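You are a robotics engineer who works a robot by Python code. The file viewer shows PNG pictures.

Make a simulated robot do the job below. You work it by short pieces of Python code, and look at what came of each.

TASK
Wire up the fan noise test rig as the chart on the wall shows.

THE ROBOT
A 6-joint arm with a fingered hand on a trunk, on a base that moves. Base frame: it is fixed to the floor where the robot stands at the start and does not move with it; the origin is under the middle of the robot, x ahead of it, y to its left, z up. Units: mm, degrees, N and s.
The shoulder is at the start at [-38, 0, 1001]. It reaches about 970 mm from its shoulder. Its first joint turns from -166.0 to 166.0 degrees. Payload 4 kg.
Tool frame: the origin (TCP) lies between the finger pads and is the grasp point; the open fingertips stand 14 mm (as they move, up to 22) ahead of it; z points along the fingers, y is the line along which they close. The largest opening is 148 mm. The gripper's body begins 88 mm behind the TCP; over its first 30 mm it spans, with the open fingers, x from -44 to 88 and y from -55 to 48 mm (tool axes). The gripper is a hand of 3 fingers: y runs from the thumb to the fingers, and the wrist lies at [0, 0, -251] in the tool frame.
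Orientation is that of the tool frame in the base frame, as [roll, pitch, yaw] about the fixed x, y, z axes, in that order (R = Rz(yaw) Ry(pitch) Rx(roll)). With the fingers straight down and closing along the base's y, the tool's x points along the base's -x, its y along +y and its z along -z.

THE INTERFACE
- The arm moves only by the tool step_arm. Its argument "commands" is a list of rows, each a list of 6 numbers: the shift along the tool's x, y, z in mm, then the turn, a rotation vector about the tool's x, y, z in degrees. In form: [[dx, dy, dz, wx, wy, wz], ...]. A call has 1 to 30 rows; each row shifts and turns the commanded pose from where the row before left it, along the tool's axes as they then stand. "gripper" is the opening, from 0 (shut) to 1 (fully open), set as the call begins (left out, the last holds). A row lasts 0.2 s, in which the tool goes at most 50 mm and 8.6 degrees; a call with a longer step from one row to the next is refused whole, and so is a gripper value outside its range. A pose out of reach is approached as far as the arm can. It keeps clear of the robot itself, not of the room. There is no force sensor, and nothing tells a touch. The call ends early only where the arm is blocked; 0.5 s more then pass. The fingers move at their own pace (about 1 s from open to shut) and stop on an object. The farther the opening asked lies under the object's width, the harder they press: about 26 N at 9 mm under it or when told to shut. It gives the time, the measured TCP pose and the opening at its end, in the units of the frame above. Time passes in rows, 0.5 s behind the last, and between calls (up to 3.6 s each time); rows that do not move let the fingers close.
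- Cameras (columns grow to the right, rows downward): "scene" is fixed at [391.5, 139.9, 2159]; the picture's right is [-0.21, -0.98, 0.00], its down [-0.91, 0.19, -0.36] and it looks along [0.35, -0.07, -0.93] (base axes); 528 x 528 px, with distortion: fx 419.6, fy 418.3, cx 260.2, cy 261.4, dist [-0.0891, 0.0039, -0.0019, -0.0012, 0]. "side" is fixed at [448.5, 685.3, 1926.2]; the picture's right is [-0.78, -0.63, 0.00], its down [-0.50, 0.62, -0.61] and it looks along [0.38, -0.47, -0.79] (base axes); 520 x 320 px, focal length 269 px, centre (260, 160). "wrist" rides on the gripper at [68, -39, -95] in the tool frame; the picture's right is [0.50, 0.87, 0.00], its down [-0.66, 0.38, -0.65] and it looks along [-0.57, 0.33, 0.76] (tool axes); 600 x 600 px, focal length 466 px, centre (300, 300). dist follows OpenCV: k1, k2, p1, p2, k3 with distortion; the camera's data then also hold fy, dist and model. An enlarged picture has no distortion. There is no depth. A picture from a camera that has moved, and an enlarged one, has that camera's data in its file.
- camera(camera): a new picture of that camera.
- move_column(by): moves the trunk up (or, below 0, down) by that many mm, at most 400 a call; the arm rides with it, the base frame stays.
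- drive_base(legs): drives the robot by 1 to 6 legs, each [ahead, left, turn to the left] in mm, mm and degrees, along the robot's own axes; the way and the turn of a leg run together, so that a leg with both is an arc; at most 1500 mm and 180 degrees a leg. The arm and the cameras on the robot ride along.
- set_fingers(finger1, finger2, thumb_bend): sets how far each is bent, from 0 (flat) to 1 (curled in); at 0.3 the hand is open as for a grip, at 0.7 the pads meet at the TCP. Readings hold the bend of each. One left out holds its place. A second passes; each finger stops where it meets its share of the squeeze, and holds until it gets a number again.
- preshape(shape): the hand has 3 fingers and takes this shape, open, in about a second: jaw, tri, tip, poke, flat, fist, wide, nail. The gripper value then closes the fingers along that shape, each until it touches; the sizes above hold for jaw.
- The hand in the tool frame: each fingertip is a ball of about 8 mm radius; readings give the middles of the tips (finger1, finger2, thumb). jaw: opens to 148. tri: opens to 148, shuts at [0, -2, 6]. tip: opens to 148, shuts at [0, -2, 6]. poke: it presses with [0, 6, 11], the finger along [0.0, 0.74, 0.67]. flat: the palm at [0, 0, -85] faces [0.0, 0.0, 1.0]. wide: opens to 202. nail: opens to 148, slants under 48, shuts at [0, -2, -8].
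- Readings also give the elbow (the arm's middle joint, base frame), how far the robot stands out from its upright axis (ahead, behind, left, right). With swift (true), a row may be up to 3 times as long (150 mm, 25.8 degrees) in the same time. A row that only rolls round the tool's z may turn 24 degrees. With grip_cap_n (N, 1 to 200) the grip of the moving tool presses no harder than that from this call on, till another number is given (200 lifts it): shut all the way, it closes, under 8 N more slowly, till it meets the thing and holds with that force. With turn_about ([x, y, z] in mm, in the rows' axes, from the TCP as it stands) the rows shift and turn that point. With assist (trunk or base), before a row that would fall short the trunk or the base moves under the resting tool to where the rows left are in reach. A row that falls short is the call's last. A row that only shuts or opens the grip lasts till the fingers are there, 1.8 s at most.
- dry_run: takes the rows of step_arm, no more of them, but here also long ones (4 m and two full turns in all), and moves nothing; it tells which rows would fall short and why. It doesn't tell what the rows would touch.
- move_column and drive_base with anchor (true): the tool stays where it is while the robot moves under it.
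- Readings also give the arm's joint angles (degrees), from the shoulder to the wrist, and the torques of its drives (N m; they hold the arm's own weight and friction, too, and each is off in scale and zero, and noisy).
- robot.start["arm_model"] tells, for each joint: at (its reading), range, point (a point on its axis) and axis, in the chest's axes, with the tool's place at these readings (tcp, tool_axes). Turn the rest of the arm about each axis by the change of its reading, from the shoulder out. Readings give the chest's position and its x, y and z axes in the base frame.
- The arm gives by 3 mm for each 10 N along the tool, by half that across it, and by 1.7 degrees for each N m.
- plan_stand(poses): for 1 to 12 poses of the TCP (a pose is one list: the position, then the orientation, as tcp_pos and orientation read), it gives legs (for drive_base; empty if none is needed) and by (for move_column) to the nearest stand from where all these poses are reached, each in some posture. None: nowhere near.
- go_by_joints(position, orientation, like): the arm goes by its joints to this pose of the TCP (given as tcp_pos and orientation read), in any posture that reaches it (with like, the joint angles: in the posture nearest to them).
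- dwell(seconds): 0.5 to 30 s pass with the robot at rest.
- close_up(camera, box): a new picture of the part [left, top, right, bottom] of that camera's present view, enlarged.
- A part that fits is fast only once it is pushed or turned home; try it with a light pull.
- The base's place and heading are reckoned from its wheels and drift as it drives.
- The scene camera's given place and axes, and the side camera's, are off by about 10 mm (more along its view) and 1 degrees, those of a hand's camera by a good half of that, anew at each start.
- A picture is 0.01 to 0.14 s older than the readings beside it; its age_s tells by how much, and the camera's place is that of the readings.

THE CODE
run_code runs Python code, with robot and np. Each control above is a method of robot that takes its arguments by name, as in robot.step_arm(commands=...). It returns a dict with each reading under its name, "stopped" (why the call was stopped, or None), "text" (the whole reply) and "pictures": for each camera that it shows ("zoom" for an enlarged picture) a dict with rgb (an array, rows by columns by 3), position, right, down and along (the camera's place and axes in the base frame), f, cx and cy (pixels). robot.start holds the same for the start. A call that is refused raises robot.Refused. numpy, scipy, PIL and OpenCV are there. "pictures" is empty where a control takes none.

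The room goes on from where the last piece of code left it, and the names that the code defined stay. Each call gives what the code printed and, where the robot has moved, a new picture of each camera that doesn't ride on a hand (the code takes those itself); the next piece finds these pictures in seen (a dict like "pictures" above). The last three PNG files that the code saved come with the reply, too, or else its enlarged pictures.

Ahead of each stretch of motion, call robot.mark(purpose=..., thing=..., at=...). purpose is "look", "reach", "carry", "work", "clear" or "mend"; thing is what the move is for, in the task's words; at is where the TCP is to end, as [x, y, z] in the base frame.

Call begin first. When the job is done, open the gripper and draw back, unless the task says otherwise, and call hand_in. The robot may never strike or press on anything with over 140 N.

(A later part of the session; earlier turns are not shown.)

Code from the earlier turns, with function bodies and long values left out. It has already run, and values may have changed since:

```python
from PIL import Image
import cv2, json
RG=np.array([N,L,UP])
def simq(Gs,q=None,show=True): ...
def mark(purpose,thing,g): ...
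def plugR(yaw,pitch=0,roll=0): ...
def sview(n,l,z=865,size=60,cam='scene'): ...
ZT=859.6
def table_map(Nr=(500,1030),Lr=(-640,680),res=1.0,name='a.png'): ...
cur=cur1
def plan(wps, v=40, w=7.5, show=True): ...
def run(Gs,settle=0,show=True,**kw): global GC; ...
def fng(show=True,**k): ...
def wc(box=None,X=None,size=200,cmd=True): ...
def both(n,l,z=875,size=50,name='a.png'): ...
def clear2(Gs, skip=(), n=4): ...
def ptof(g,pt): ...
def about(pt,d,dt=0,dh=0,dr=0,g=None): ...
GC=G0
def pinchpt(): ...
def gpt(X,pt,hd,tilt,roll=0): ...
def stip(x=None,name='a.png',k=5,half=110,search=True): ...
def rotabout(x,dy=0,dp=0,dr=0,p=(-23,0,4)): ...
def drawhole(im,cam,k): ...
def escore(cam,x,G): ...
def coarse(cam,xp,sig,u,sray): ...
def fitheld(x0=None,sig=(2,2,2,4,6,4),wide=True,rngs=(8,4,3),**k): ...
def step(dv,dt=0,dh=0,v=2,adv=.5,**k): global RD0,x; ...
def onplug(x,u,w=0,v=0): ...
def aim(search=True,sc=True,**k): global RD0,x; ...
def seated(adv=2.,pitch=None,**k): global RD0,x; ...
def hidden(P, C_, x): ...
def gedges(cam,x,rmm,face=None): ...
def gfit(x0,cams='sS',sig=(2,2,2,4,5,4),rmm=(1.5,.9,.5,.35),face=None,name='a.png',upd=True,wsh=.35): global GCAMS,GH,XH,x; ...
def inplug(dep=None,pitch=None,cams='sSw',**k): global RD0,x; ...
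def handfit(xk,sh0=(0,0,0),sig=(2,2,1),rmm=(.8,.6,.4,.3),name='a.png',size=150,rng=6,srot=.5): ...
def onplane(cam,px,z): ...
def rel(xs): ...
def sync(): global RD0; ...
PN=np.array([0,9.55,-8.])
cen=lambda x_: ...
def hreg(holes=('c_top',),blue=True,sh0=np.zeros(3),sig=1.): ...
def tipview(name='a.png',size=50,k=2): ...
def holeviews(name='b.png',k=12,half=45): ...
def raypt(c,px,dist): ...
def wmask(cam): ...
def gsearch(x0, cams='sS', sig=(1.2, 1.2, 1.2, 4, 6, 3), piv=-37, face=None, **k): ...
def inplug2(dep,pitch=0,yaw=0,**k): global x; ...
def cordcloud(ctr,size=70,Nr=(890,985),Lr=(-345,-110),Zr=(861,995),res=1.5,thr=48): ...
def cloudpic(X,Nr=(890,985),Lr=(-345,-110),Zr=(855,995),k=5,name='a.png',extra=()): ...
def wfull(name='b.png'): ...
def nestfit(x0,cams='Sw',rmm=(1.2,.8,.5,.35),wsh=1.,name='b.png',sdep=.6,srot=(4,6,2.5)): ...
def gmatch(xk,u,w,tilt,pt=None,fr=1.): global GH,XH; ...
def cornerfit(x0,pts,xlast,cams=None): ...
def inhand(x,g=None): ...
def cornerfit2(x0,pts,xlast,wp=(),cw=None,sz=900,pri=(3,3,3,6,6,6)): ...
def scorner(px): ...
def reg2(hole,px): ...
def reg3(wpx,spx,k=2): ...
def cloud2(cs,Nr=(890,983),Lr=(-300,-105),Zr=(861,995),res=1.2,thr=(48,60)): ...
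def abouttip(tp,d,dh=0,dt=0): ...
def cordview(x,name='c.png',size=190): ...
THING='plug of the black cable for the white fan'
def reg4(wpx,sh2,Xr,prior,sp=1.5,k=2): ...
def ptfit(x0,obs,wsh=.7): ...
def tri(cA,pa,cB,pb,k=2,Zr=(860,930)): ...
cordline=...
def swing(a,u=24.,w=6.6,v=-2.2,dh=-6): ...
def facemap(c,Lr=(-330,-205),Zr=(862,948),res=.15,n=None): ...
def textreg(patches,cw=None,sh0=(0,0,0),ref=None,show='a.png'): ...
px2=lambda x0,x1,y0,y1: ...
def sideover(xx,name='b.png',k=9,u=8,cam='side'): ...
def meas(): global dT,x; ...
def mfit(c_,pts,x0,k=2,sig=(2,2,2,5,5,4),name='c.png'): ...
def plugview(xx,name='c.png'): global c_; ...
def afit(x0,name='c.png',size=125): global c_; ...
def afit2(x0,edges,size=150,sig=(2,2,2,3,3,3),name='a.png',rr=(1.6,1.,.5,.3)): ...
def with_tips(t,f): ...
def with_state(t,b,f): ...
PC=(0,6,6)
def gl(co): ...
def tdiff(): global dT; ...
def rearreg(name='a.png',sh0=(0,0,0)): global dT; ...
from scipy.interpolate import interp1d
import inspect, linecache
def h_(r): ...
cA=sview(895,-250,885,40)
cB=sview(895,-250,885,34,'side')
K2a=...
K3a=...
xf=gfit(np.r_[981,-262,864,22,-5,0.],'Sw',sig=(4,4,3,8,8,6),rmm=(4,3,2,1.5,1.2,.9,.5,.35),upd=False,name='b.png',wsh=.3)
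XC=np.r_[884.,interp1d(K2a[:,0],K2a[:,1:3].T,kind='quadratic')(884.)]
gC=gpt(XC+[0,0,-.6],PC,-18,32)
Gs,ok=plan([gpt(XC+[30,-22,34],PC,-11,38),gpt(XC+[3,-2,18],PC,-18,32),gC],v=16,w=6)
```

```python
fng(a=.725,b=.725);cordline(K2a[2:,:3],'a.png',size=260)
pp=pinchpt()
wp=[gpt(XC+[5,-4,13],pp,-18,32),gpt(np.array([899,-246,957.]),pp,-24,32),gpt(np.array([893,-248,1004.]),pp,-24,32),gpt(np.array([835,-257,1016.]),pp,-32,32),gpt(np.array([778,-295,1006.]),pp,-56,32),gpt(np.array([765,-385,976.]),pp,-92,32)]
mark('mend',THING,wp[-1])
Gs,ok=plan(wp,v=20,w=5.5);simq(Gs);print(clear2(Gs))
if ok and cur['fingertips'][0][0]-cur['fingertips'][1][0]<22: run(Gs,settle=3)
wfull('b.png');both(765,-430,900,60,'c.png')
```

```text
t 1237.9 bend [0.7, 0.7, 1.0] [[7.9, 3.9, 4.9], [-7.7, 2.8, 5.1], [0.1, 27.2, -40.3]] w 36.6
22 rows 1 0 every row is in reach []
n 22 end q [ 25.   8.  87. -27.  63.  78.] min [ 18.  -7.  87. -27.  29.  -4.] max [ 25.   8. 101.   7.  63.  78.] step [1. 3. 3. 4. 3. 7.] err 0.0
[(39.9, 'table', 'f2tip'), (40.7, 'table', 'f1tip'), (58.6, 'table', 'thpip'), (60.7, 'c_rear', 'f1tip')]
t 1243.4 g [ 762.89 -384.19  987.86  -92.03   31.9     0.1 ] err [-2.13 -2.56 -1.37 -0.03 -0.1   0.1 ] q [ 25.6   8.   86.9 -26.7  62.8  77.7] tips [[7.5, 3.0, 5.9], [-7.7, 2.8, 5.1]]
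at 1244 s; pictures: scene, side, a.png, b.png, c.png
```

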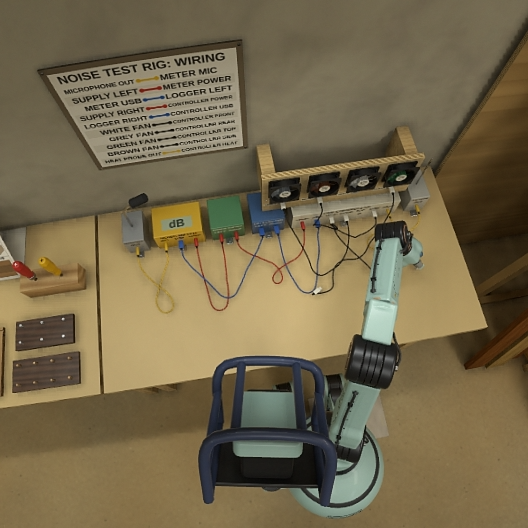

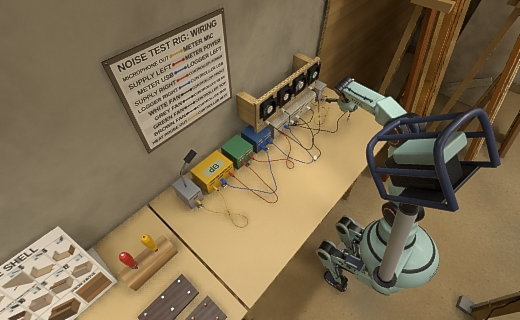

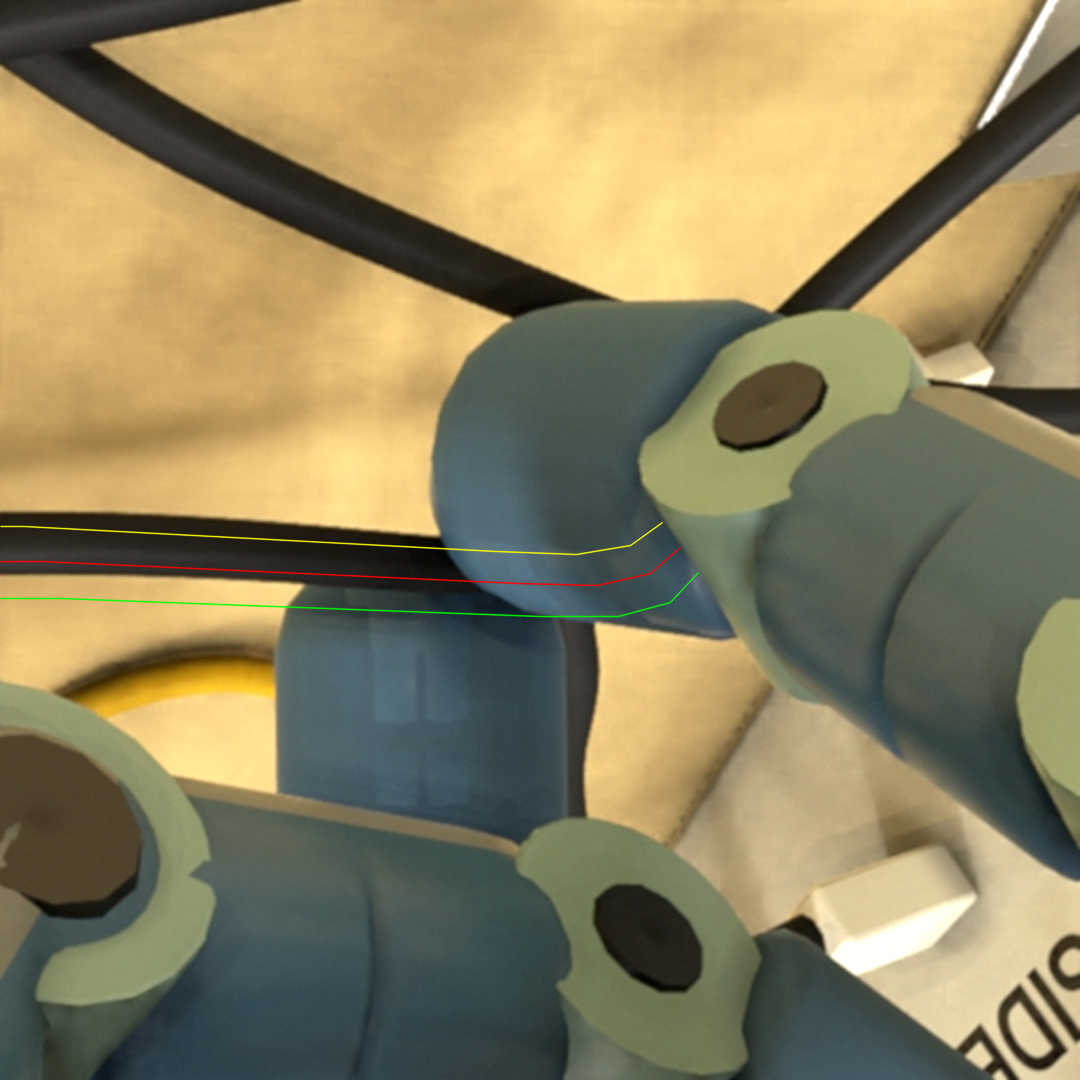

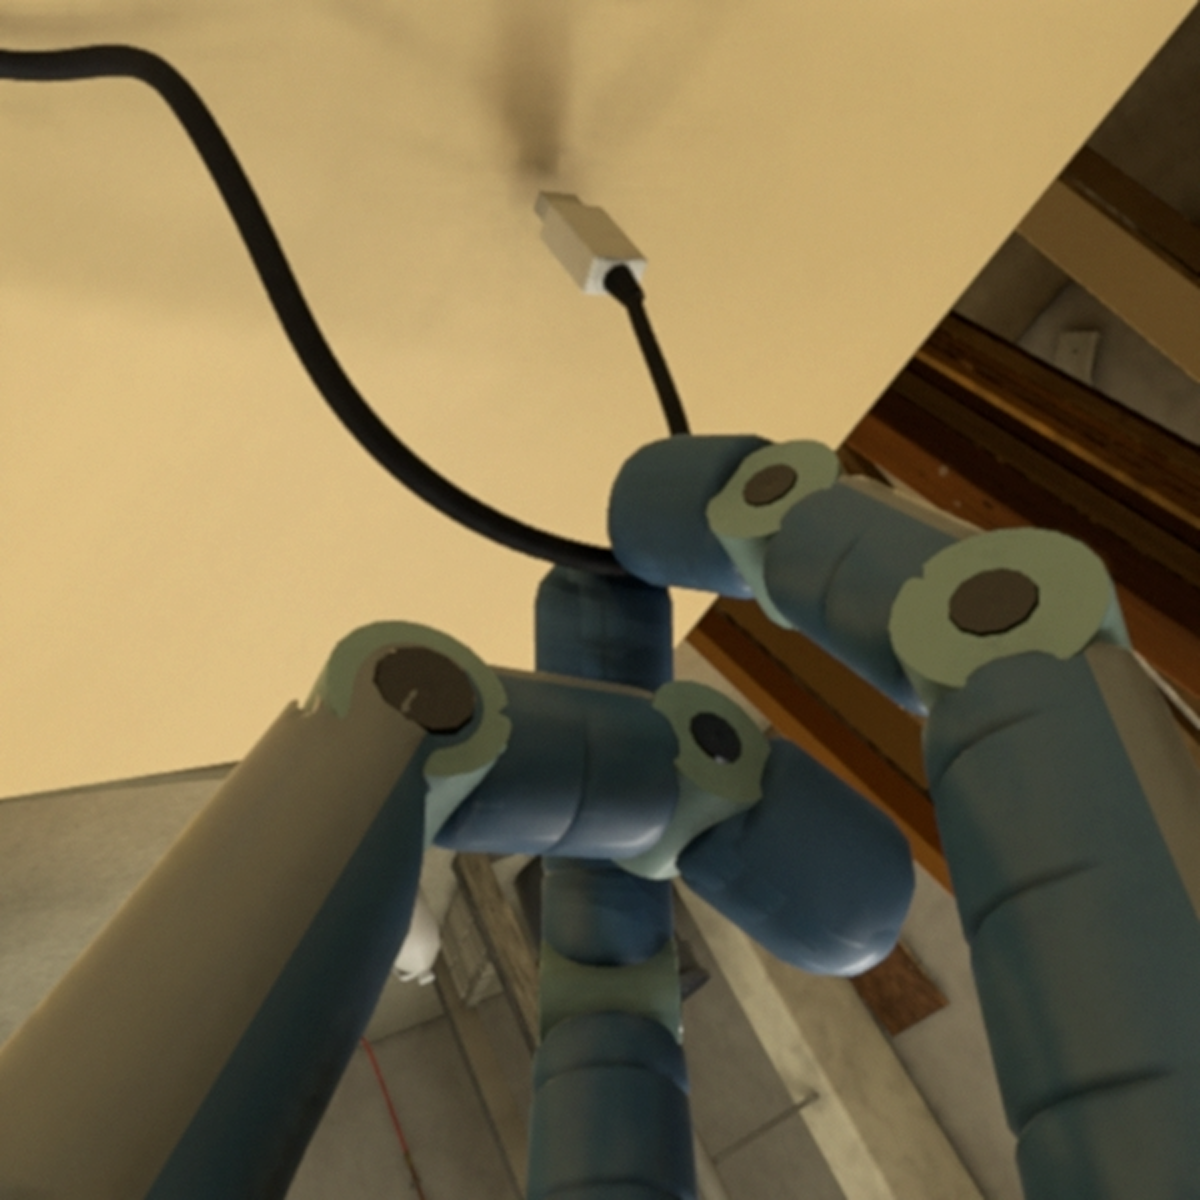

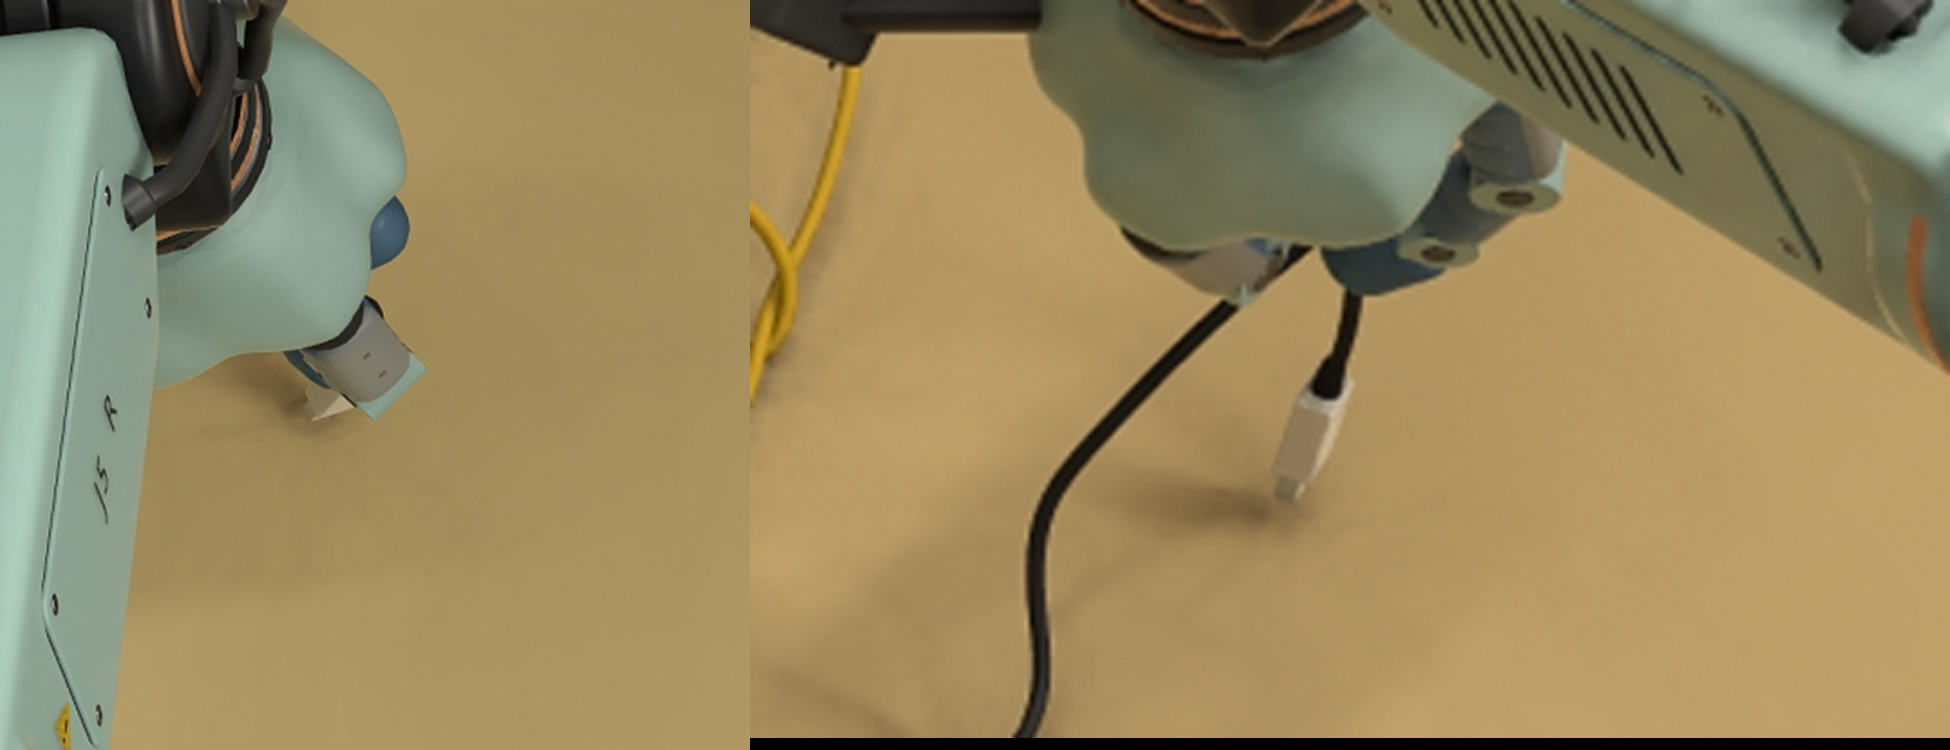

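```python
c0=wc(box=[240,70,360,190]);Image.fromarray(cv2.resize(np.clip(c0['rgb']*1.3,0,255).astype(np.uint8),None,fx=2,fy=2,interpolation=cv2.INTER_CUBIC)).save('a.png')
cS=sview(765,-420,885,20,'side');Image.fromarray(cv2.resize(np.clip(cS['rgb']*1.4,0,255).astype(np.uint8),None,fx=2,fy=2,interpolation=cv2.INTER_CUBIC)).save('b.png')
```

```text
at 1244 s; pictures: a.png, b.png
```

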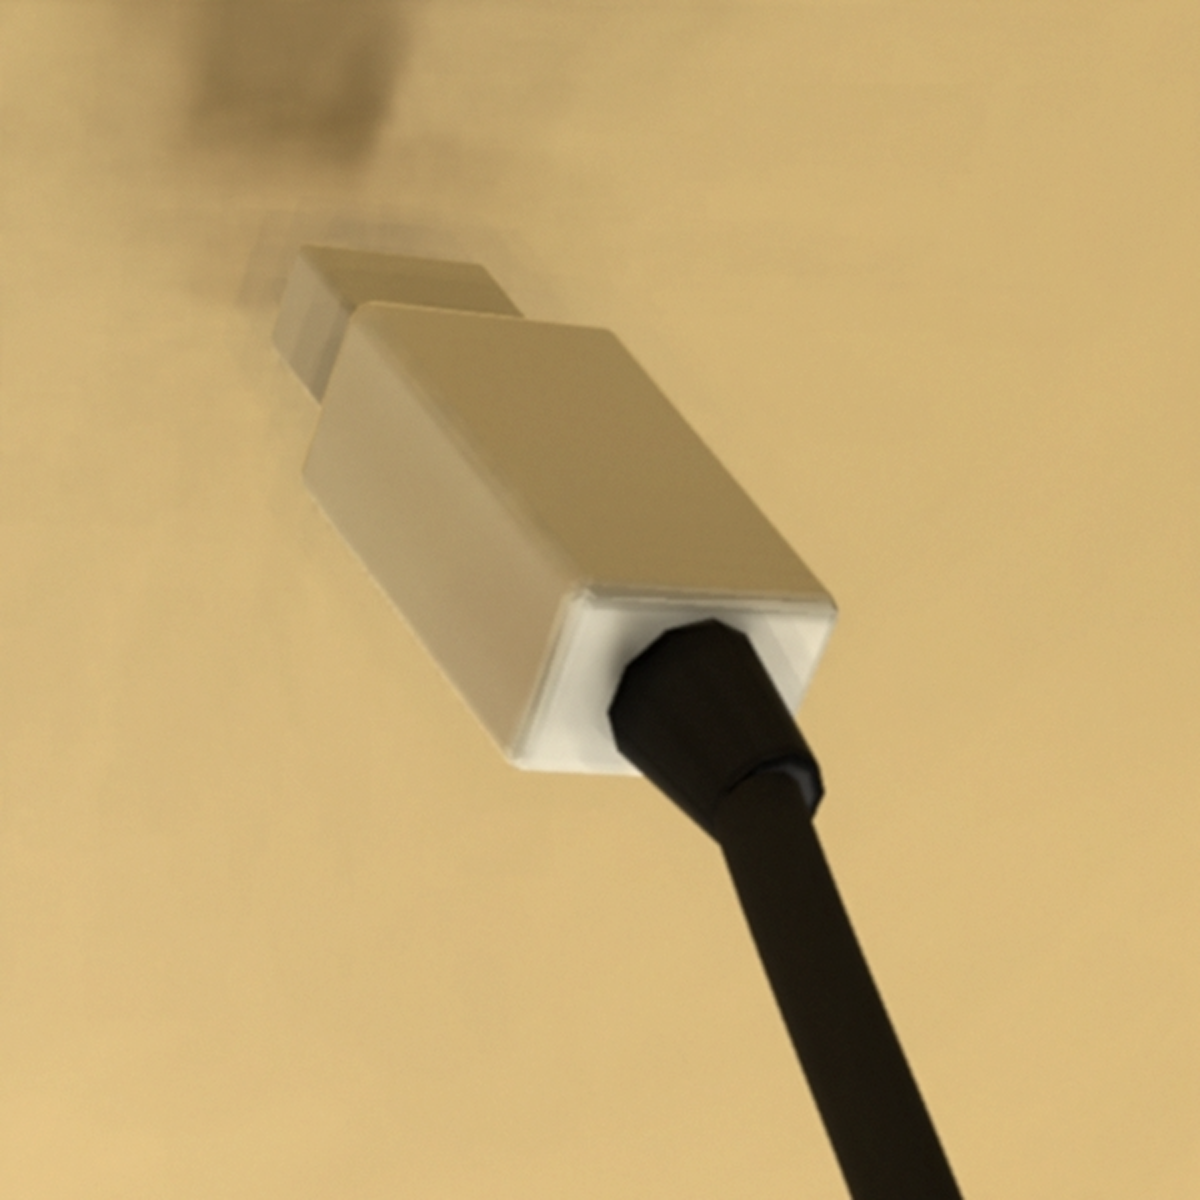

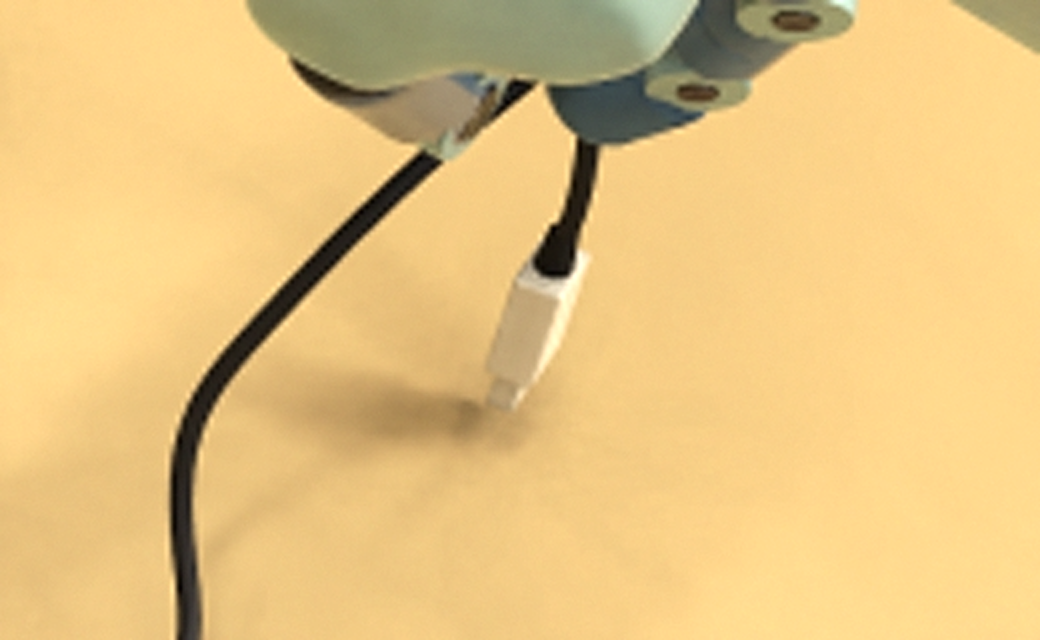

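```python
for sg in (1,-1):
    obs=[(c0,2,[((0,7*sg,4.5),(583,590)),((0,-7*sg,4.5),(840,600)),((0,7*sg,-4.5),(510,772)),((22,7*sg,4.5),(363,298)),((22,-7*sg,4.5),(612,326)),((22,7*sg,-4.5),(300,472)),((30,4.8*sg,2.5),(302,244)),((30,-4.8*sg,2.5),(483,264)),((30,4.8*sg,-2.5),(271,339))]),
    (cS,2,[((0,7*sg,4.5),(514,285)),((0,7*sg,-4.5),(560,296)),((0,-7*sg,-4.5),(592,256)),((30,4.8*sg,-2.5),(512,412))])]
    for y0 in (-120,60,-30,150):
        xh=ptfit(np.r_[762,-420,868,y0,-85,0.],obs)
    Rh=RG@plugR(*xh[3:]);print(sg,onplug(xh,30,0),onplug(xh,0,0),Rh.round(2),ptof(GC,pp))
```

```text
[ 769.41 -430.44  863.09  -66.25  -89.77  -74.84   -3.91   -1.52    0.77] [-0.4 -1.2  1.4  0.5 -0.3 -0.1 -1.5 -0.9  0.7 -0.6 -1.4  1.4  0.5 -0.3  0.1 -0.1  0.2  1.  -0.7 -3.1  1.4  2.5  0.9 -2.  -0.5  1.1 -5.6 -2.2  1.1]
[ 769.41 -430.44  863.09  -66.22  -89.77  -74.8    -3.91   -1.52    0.77] [-0.4 -1.2  1.4  0.5 -0.3 -0.1 -1.5 -0.9  0.7 -0.6 -1.4  1.4  0.5 -0.3  0.1 -0.1  0.2  1.  -0.7 -3.1  1.4  2.5  0.9 -2.  -0.5  1.1 -5.6 -2.2  1.1]
[ 769.41 -430.44  863.09  -66.23  -89.77  -74.82   -3.91   -1.52    0.77] [-0.4 -1.2  1.4  0.5 -0.3 -0.1 -1.5 -0.9  0.7 -0.6 -1.4  1.4  0.5 -0.3  0.1 -0.1  0.2  1.  -0.7 -3.1  1.4  2.5  0.9 -2.  -0.5  1.1 -5.6 -2.2  1.1]
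[ 769.41 -430.44  863.09  113.72  -90.23  105.14   -3.91   -1.52    0.77] [-0.4 -1.2  1.4  0.5 -0.3 -0.1 -1.5 -0.9  0.7 -0.6 -1.4  1.4  0.5 -0.3  0.1 -0.1  0.2  1.  -0.7 -3.1  1.4  2.5  0.9 -2.  -0.5  1.1 -5.6 -2.2  1.1]
1 [ 769.41 -430.44  863.09] [ 769.36 -430.33  893.09] [[ 0.   -0.15  0.99]
 [-0.    0.99  0.15]
 [-1.   -0.    0.  ]] [ 765. -385.  976.]
[ 769.43 -432.31  861.95 -131.67  -92.02  -10.93   -3.09    0.04   -0.27] [  1.5  36.8   0.8   2.3  -0.4 -10.9   1.5  36.4  -0.2  -0.1  -2.7 -11.    2.   19.7  -1.1  -5.4  -1.   -6.7  56.6   1.3  -0.2   0.4 -44.1  -8.4   0.5   0.2
  -4.4   0.1  -0.4]
[ 768.73 -426.63  857.09  -64.09  -84.89  -84.88   -8.2    -0.52    0.28] [  0.1  -0.8 -89.9   1.8   6.4  -1.4   6.4   0.2 -80.4  -1.4  12.3   0.9  -1.6   0.3 -62.   -1.2   1.4   1.    1.6  -3.1   5.4  -1.6 -24.2  58.7  -0.4   1.3
 -11.7  -0.7   0.4]
[ 768.73 -426.63  857.09  -64.09  -84.89  -84.88   -8.2    -0.52    0.28] [  0.1  -0.8 -89.9   1.8   6.4  -1.4   6.4   0.2 -80.4  -1.4  12.3   0.9  -1.6   0.3 -62.   -1.2   1.4   1.    1.6  -3.1   5.4  -1.6 -24.2  58.7  -0.4   1.3
 -11.7  -0.7   0.4]
[ 769.43 -432.31  861.95  228.34  -92.02  -10.93   -3.09    0.04   -0.27] [  1.5  36.8   0.8   2.3  -0.4 -10.9   1.5  36.4  -0.2  -0.1  -2.7 -11.    2.   19.7  -1.1  -5.4  -1.   -6.7  56.6   1.3  -0.2   0.4 -44.1  -8.4   0.5   0.2
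  -4.4   0.1  -0.4]
-1 [ 769.43 -432.31  861.95] [ 768.72 -433.1   891.93] [[ 0.02  0.86 -0.51]
 [ 0.03 -0.51 -0.86]
 [-1.    0.01 -0.03]] [ 765. -385.  976.]
at 1244 s; pictures: none, as the robot has not moved
```

```python
wp=[gpt(np.array(p_,float),pp,h_,32) for p_,h_ in (((750,-385,977),-76),((738,-389,976),-60),((750,-376,965),-60),((767,-353,945),-68),((774,-326,915),-79),((769,-305,890),-86),((764,-296,877),-88))]
mark('mend',THING,wp[-1])
Gs,ok=plan(wp,v=12,w=4.5);simq(Gs);print(clear2(Gs))
if ok: run(Gs,settle=1)
wfull('b.png');both(765,-400,870,55,'a.png');t=table_map((620,1030),(-560,-60),.42,'c.png')
```

```text
22 rows 1 0 every row is in reach []
n 22 end q [ 14.   7. 104. -36.  52.  96.] min [ 14.  -3.  88. -36.  40.  33.] max [ 35.   7. 104. -10.  61.  96.] step [2. 2. 3. 4. 3. 8.] err 0.0
[(7.8, 'table', 'f1tip'), (8.4, 'table', 'f2tip'), (27.1, 'table', 'thpip'), (65.0, 'table', 'cam')]
t 1248.7 g [ 762.27 -294.57  890.36  -87.73   32.1     0.  ] err [-1.51 -1.93  0.14  0.27  0.1   0.  ] q [ 13.8   6.9 104.7 -36.2  52.1  96.2] tips [[7.5, 3.0, 5.9], [-7.7, 2.8, 5.1]]
at 1249 s; pictures: scene, side, b.png, a.png, c.png
```

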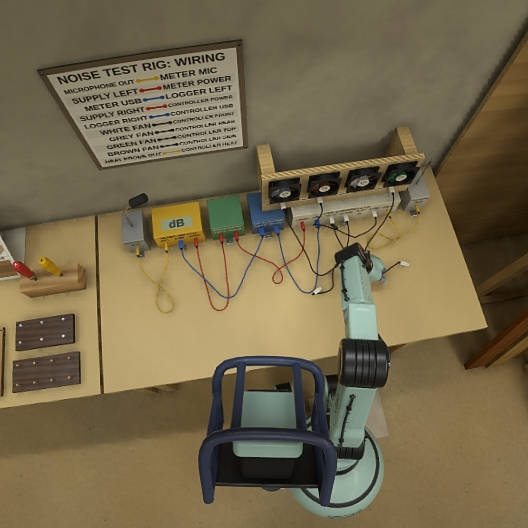

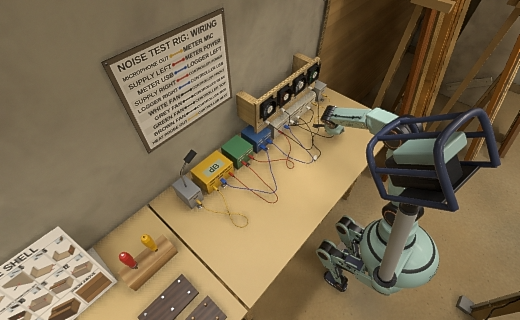

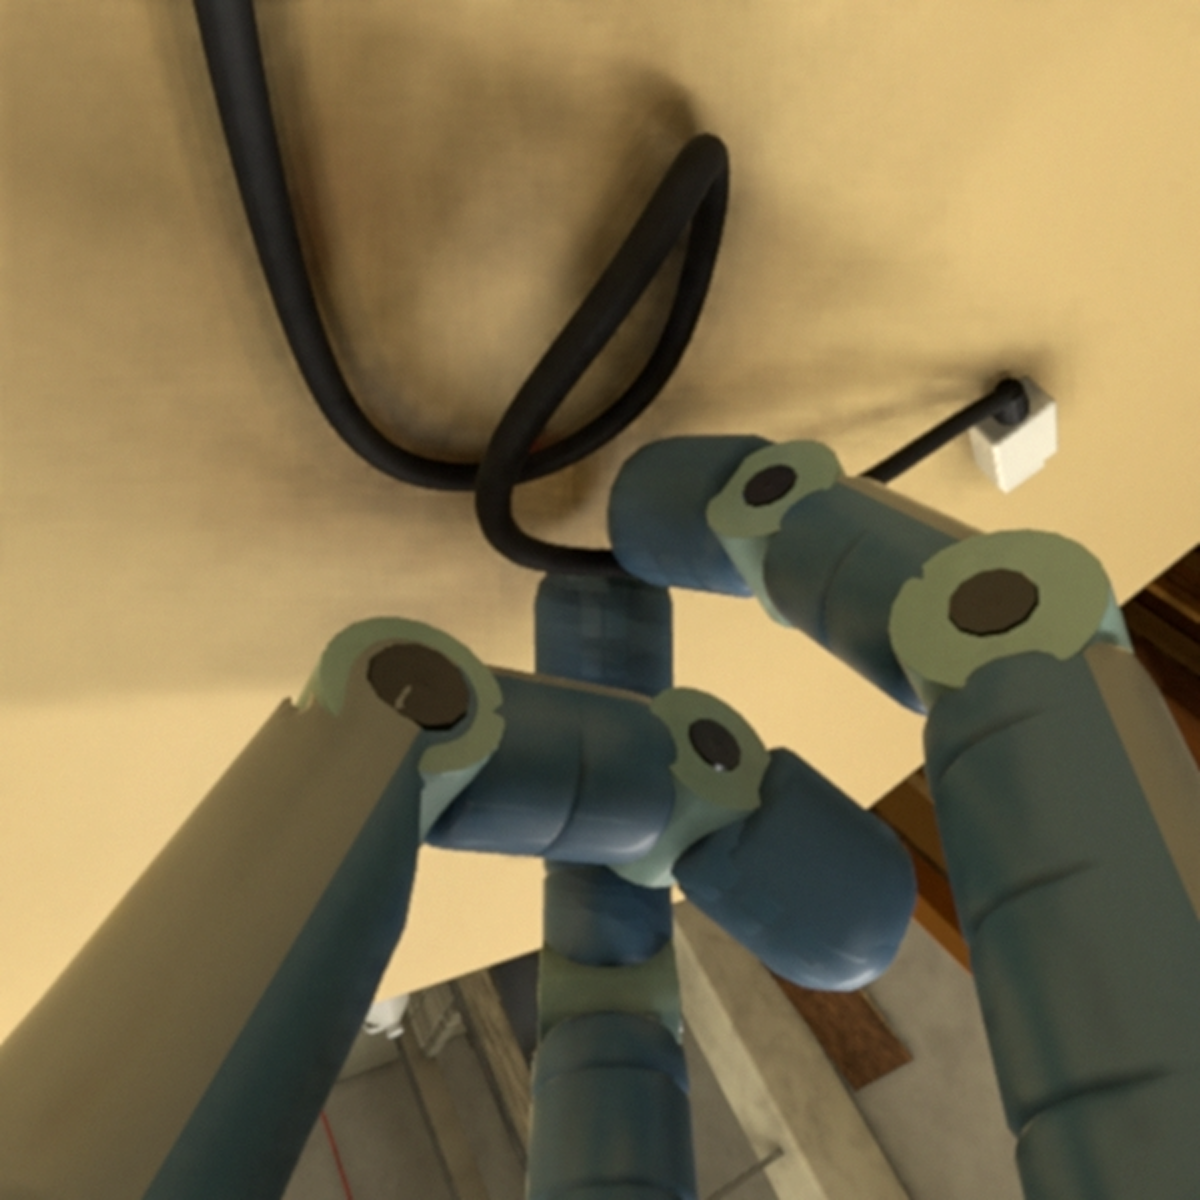

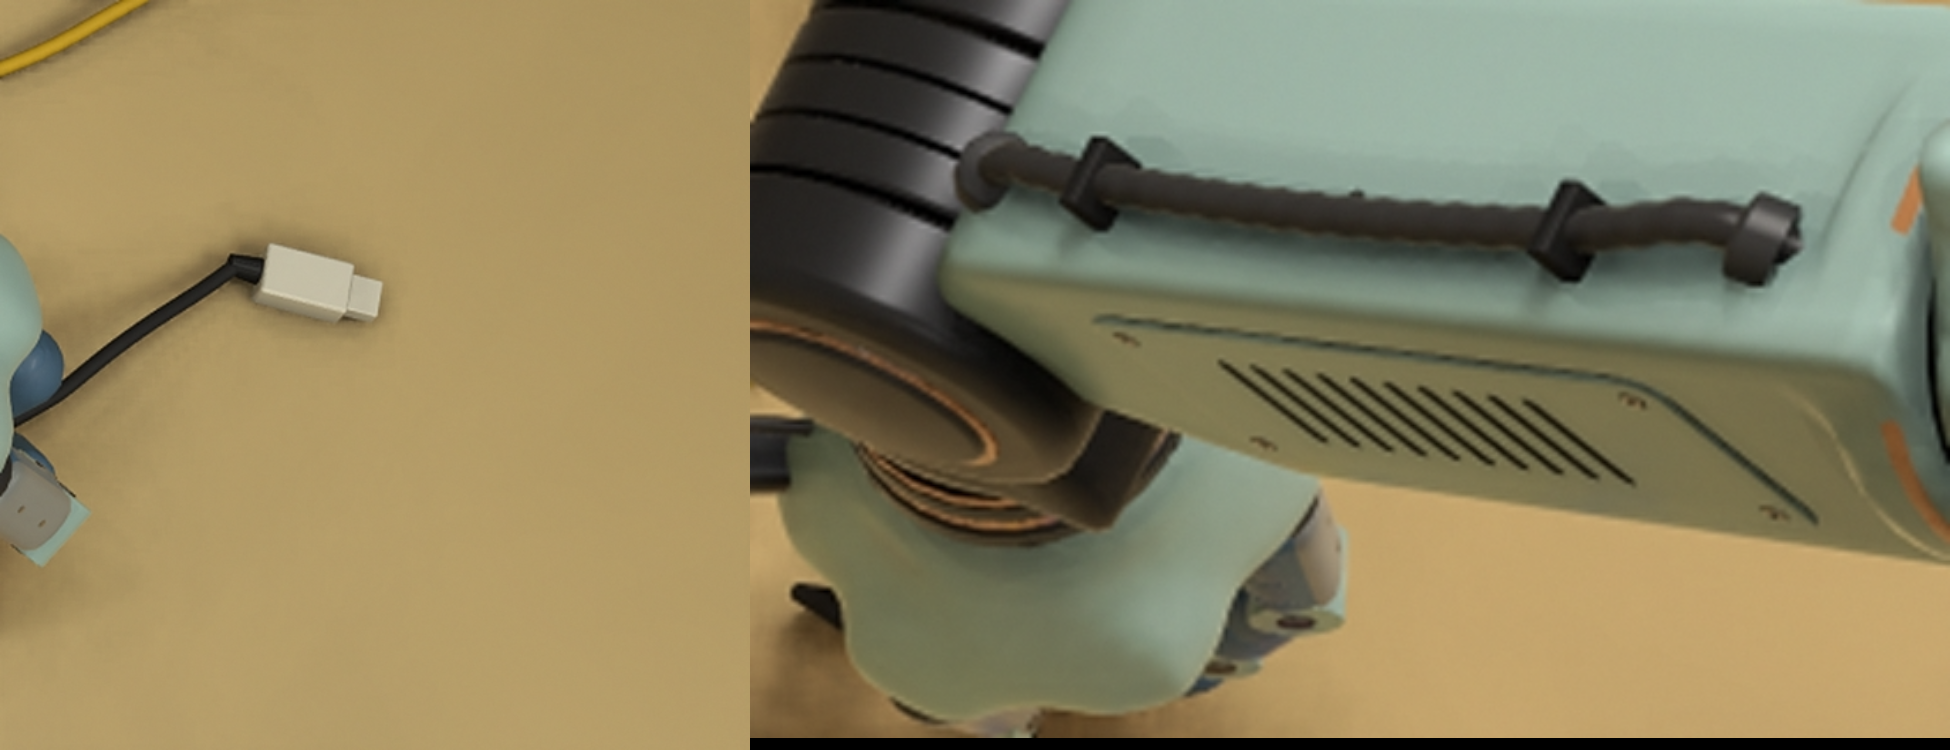

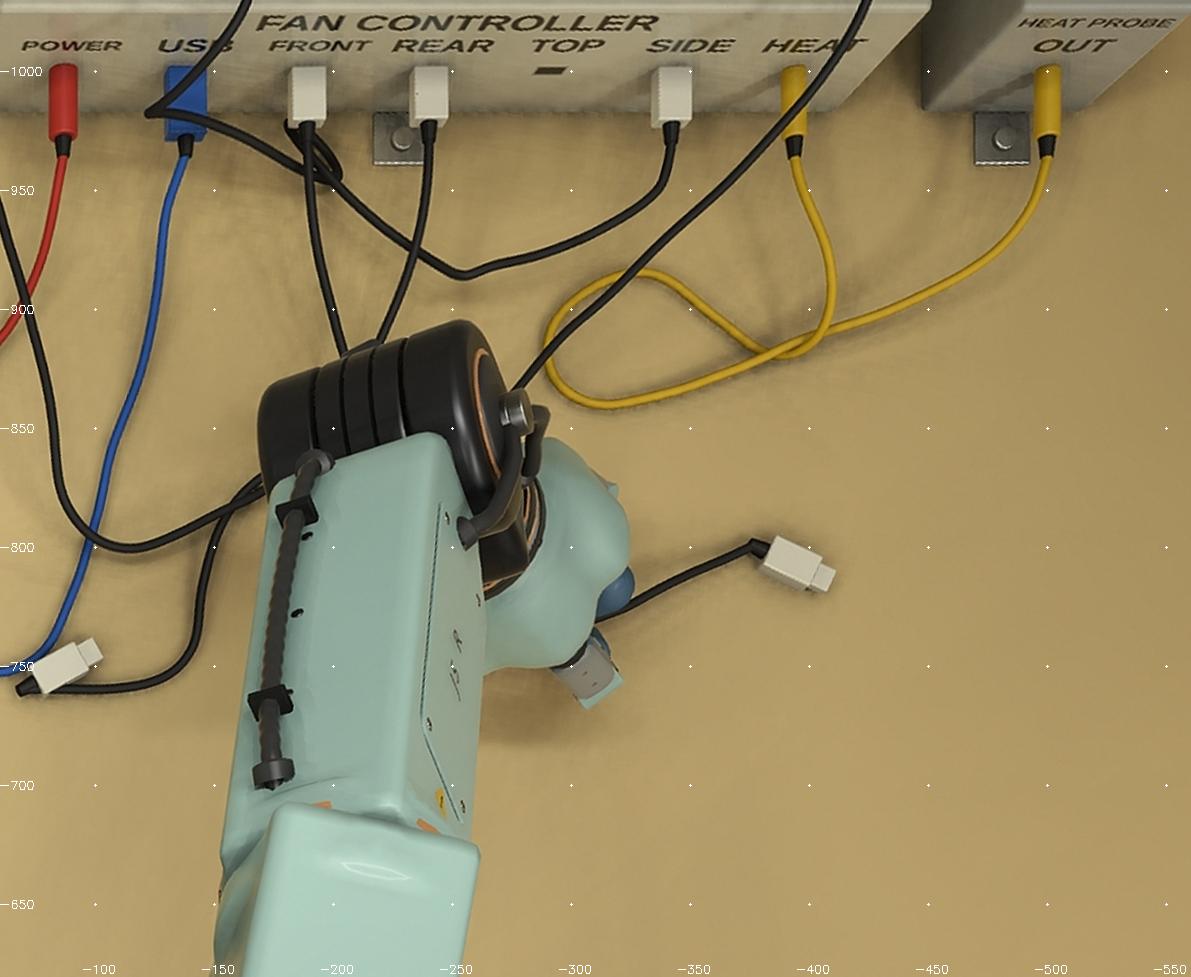

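```python
wp=[about(pp,np.array([0,-1,25.])),about(pp,np.array([4,-12,58.]),dh=-5),about(pp,np.array([22,-55,64.]),dh=-22,dt=-2)]
mark('clear',THING,wp[-1])
fng(a=.4,b=.5)
Gs,ok=plan(wp,v=20,w=5);run(Gs,settle=2);print(cur['bend'])
wfull('b.png');both(790,-360,870,60,'a.png');t=table_map((620,1030),(-560,-60),.42,'c.png')
```

```text
t 1250.1 bend [0.52, 0.57, 1.0] [[35.5, 20.8, 9.3], [-29.5, 15.8, 6.4], [0.1, 26.4, -41.9]] w 47.8
9 rows 1 0 every row is in reach []
t 1252.4 g [ 785.17 -349.15  954.27 -110.13   29.8    -0.1 ] err [-1.73 -0.92 -0.06 -0.13 -0.2  -0.1 ] q [ 20.3  16.5  77.9 -26.3  74.8  97.4] tips [[54.9, 31.5, 5.9], [-39.5, 21.6, 6.0]]
[0.4, 0.5, 1.0]
at 1252 s; pictures: scene, side, b.png, a.png, c.png
```

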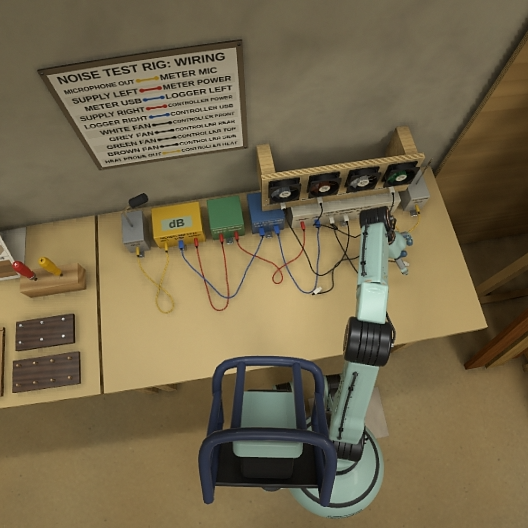

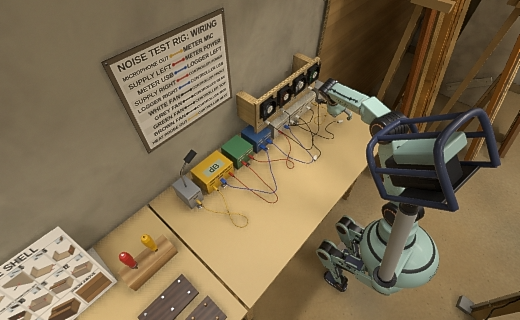

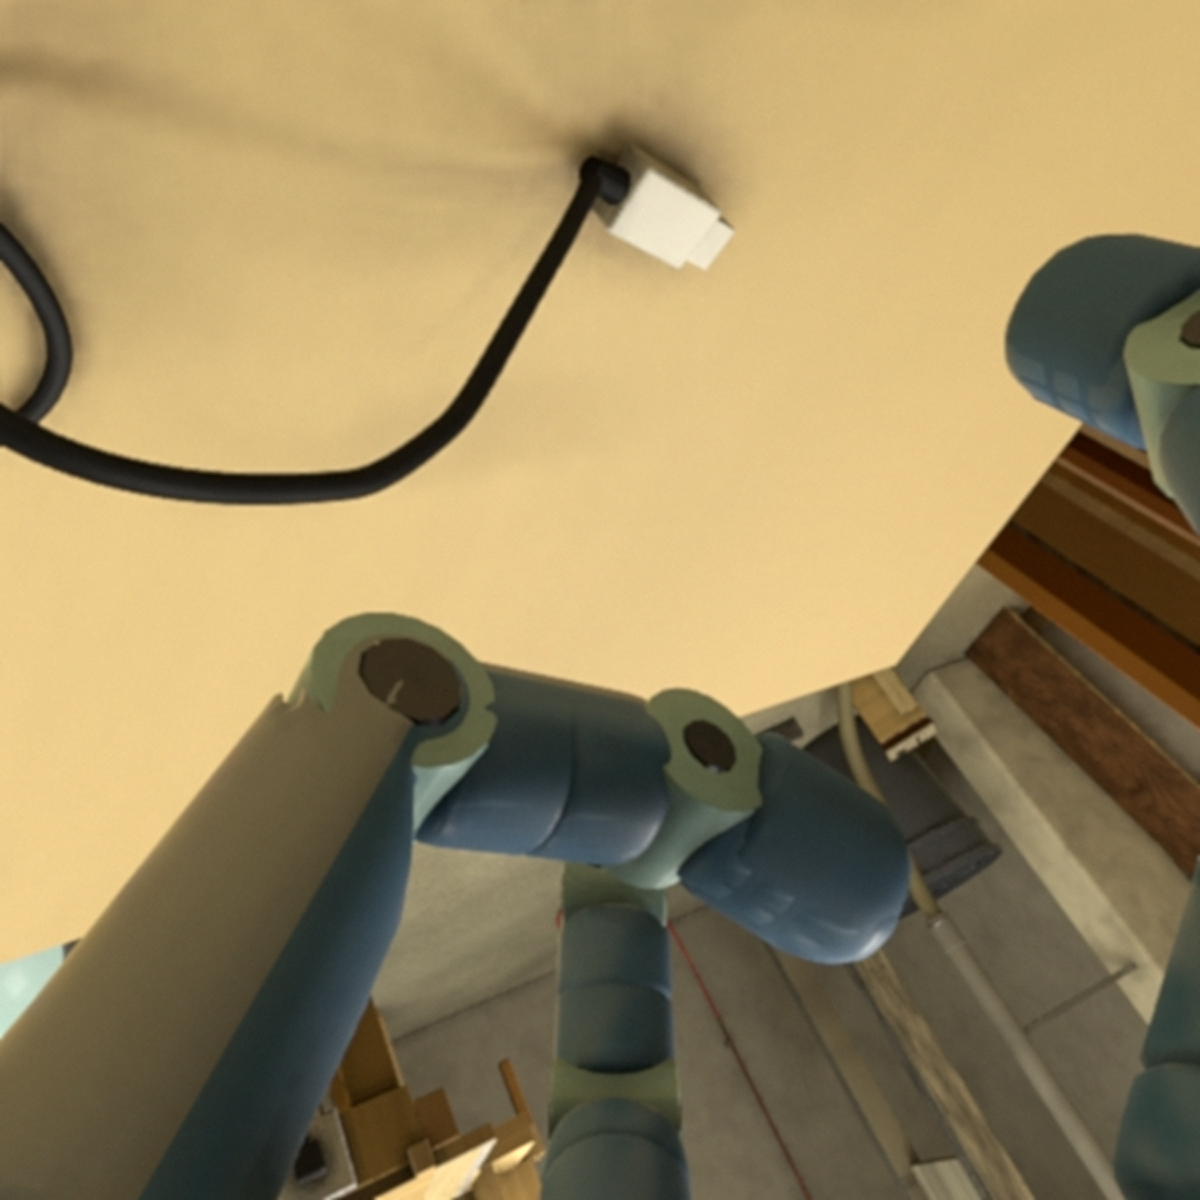

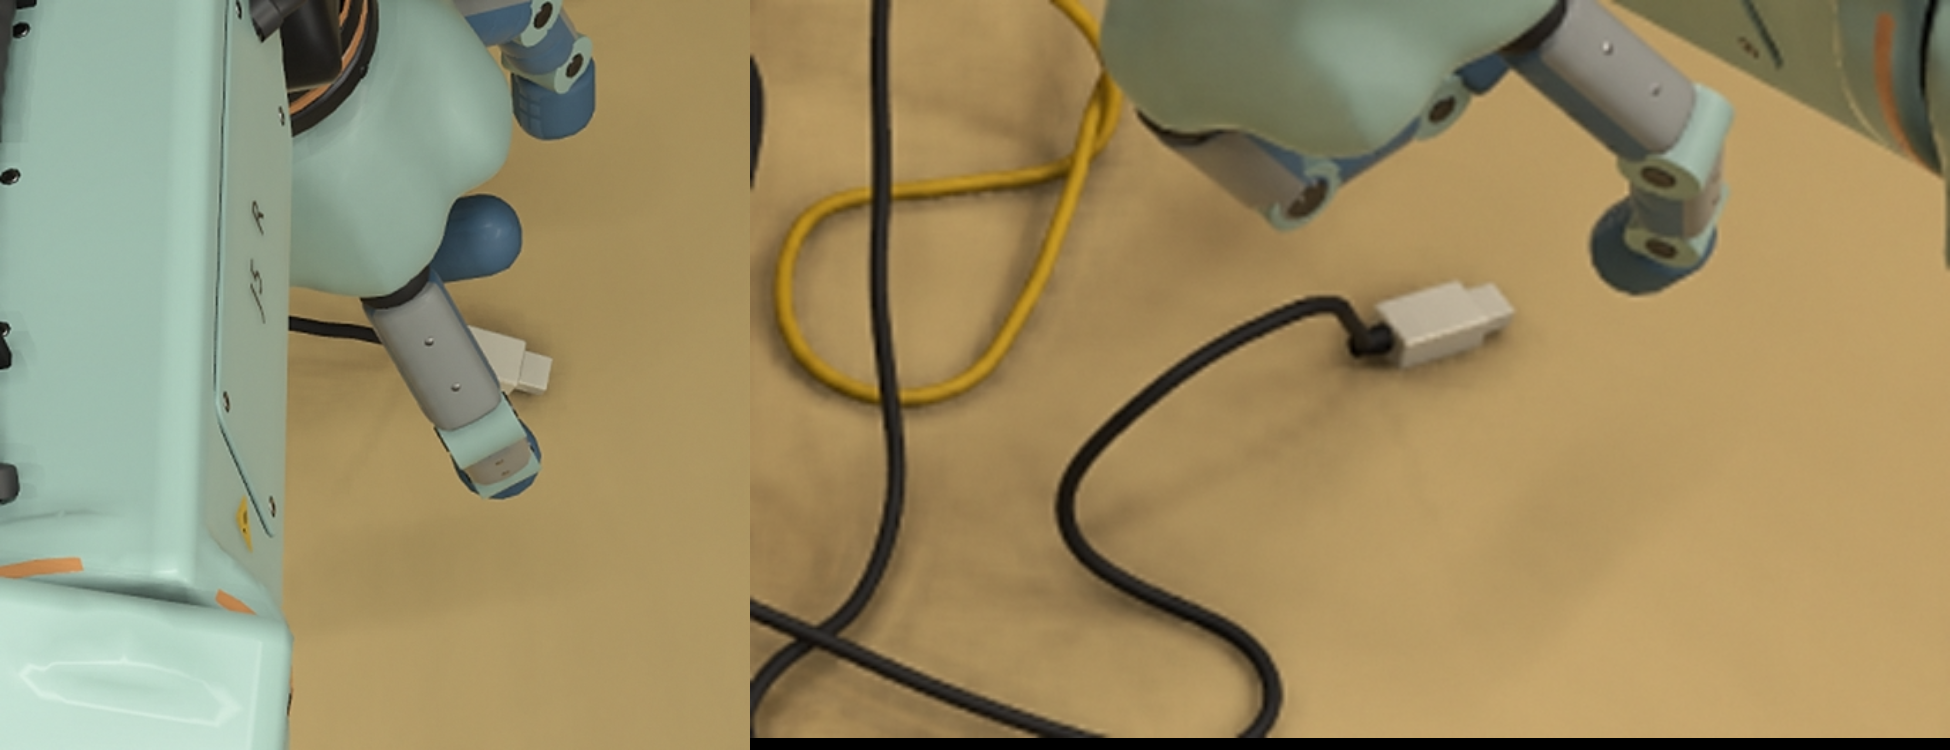

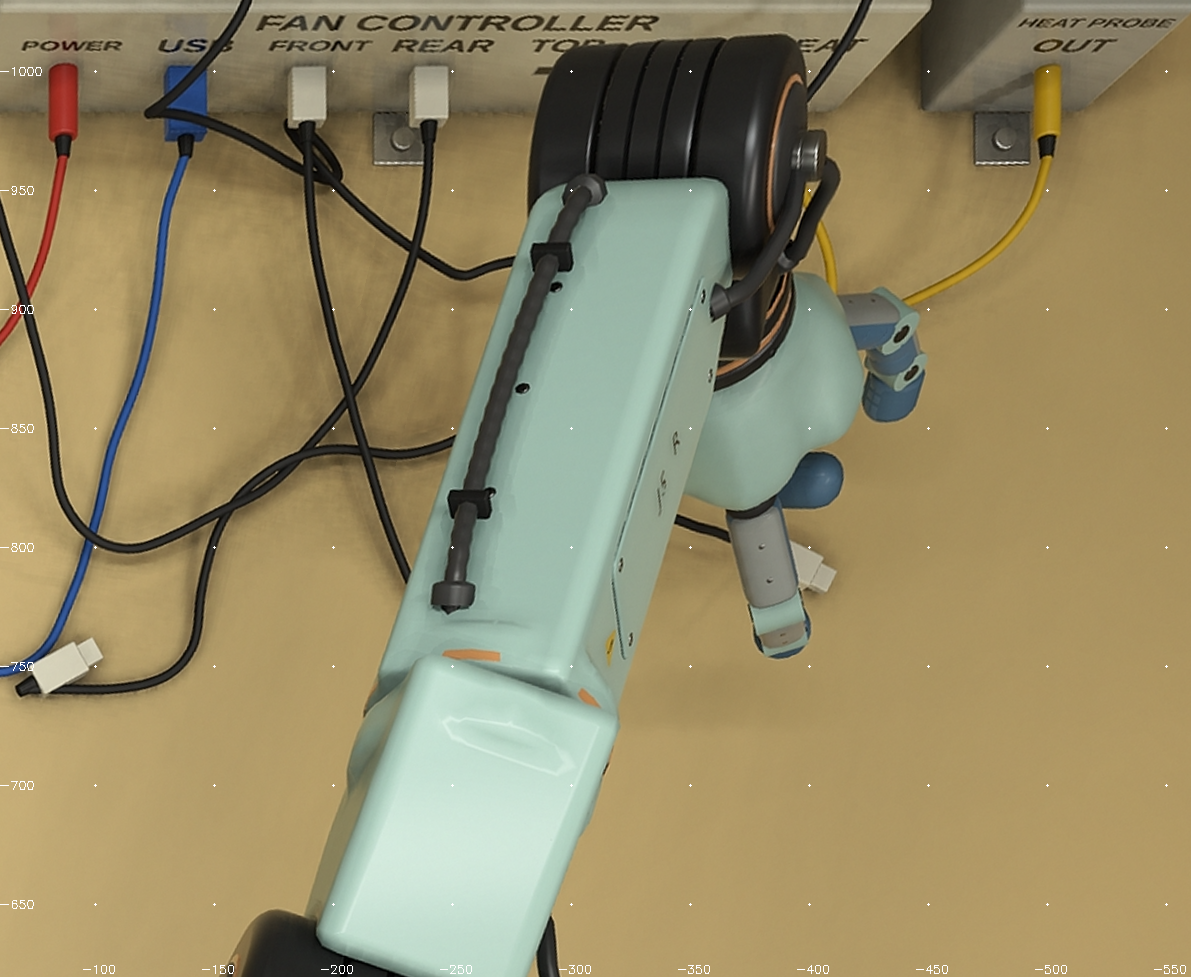

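```python
xk=gfit(np.r_[785,-409,ZT+4.5,-116,0,0],'w',sig=(3,3,.3,4,.1,.1),rmm=(3,2,1.5,1.2,.9,.5,.35),upd=False,name='b.png');print(xk)
xk[4:]=0;xk[2]=ZT+4.5
mark('reach',THING,gpt(onplug(xk,7,6.6),PN,xk[3]-3,30))
gA=gpt(onplug(xk,16,56),PN,xk[3]-3,30)
Gs,ok=plan([gA],v=9,w=4);simq(Gs);print(gA,clear2(Gs))
if ok:
    run(Gs,gripper=.15,grip_cap_n=8,settle=1);fng(t=1)
    xw=afit2(xk,('lD','RD','Rr','rU','FU','Fl'),size=120,sig=(3,3,2,3,2,2),name='c.png',rr=(3.5,2.5,1.2,.6,.3));print(xw-xk,xw)
    x=gfit(xk,'w',sig=(2,2,.3,5,.5,.5),upd=False,name='b.png');print(x-xk);wfull('a.png')
```

```text
plug rel [-200.42 -131.55  -35.38] ypr [-117.04   -0.22    0.04] sd [0.38 0.39 0.26 0.11 0.17 0.11] n [68] wrist off [-0.01 -0.02  0.12]
[ 783.87 -410.35  864.13 -117.04   -0.22    0.04]
9 rows 1 0 every row is in reach []
n 9 end q [ 25.  26.  69. -25.  78. 102.] min [ 20.  17.  69. -26.  75.  98.] max [ 25.  26.  77. -25.  78. 102.] step [1. 1. 1. 0. 0. 1.] err 0.0
[ 791.13 -396.35  919.08 -120.04   30.      0.  ] [(45.7, 'table', 'f2tip'), (50.7, 'table', 'f1tip'), (57.6, 'table', 'thpip'), (69.9, 'device', 'cam')]
t 1254.7 g [ 789.01 -397.53  918.27 -119.93   29.8    -0.3 ] err [-2.11 -1.19 -0.81  0.11 -0.2  -0.3 ] q [ 24.9  25.5  69.3 -24.8  77.7 101.6] tips [[17.4, 10.0, -8.4], [-16.4, 8.1, -8.4]]
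t 1255.9 bend [0.69, 0.7, 0.88] [[17.4, 10.0, -8.4], [-15.2, 10.1, -8.0], [-0.2, 1.2, -15.3]] w 4.9
{'Rr': 28, 'rU': 28, 'FU': 28, 'Fl': 19} sd [0.15 0.14 0.18 0.44 0.45 0.5 ] rms 0.031
[ 0.46  0.16  0.42  0.9   0.09 -0.66] [ 784.34 -410.19  864.52 -116.15    0.09   -0.66]
plug rel [-200.91 -131.54  -35.61] ypr [-116.9    -0.34   -0.57] sd [0.43 0.37 0.27 0.26 0.28 0.34] n [73] wrist off [-0.02  0.   -0.16]
[-0.49  0.02 -0.21  0.14 -0.34 -0.57]
at 1256 s; pictures: scene, side, c.png, b.png, a.png
```

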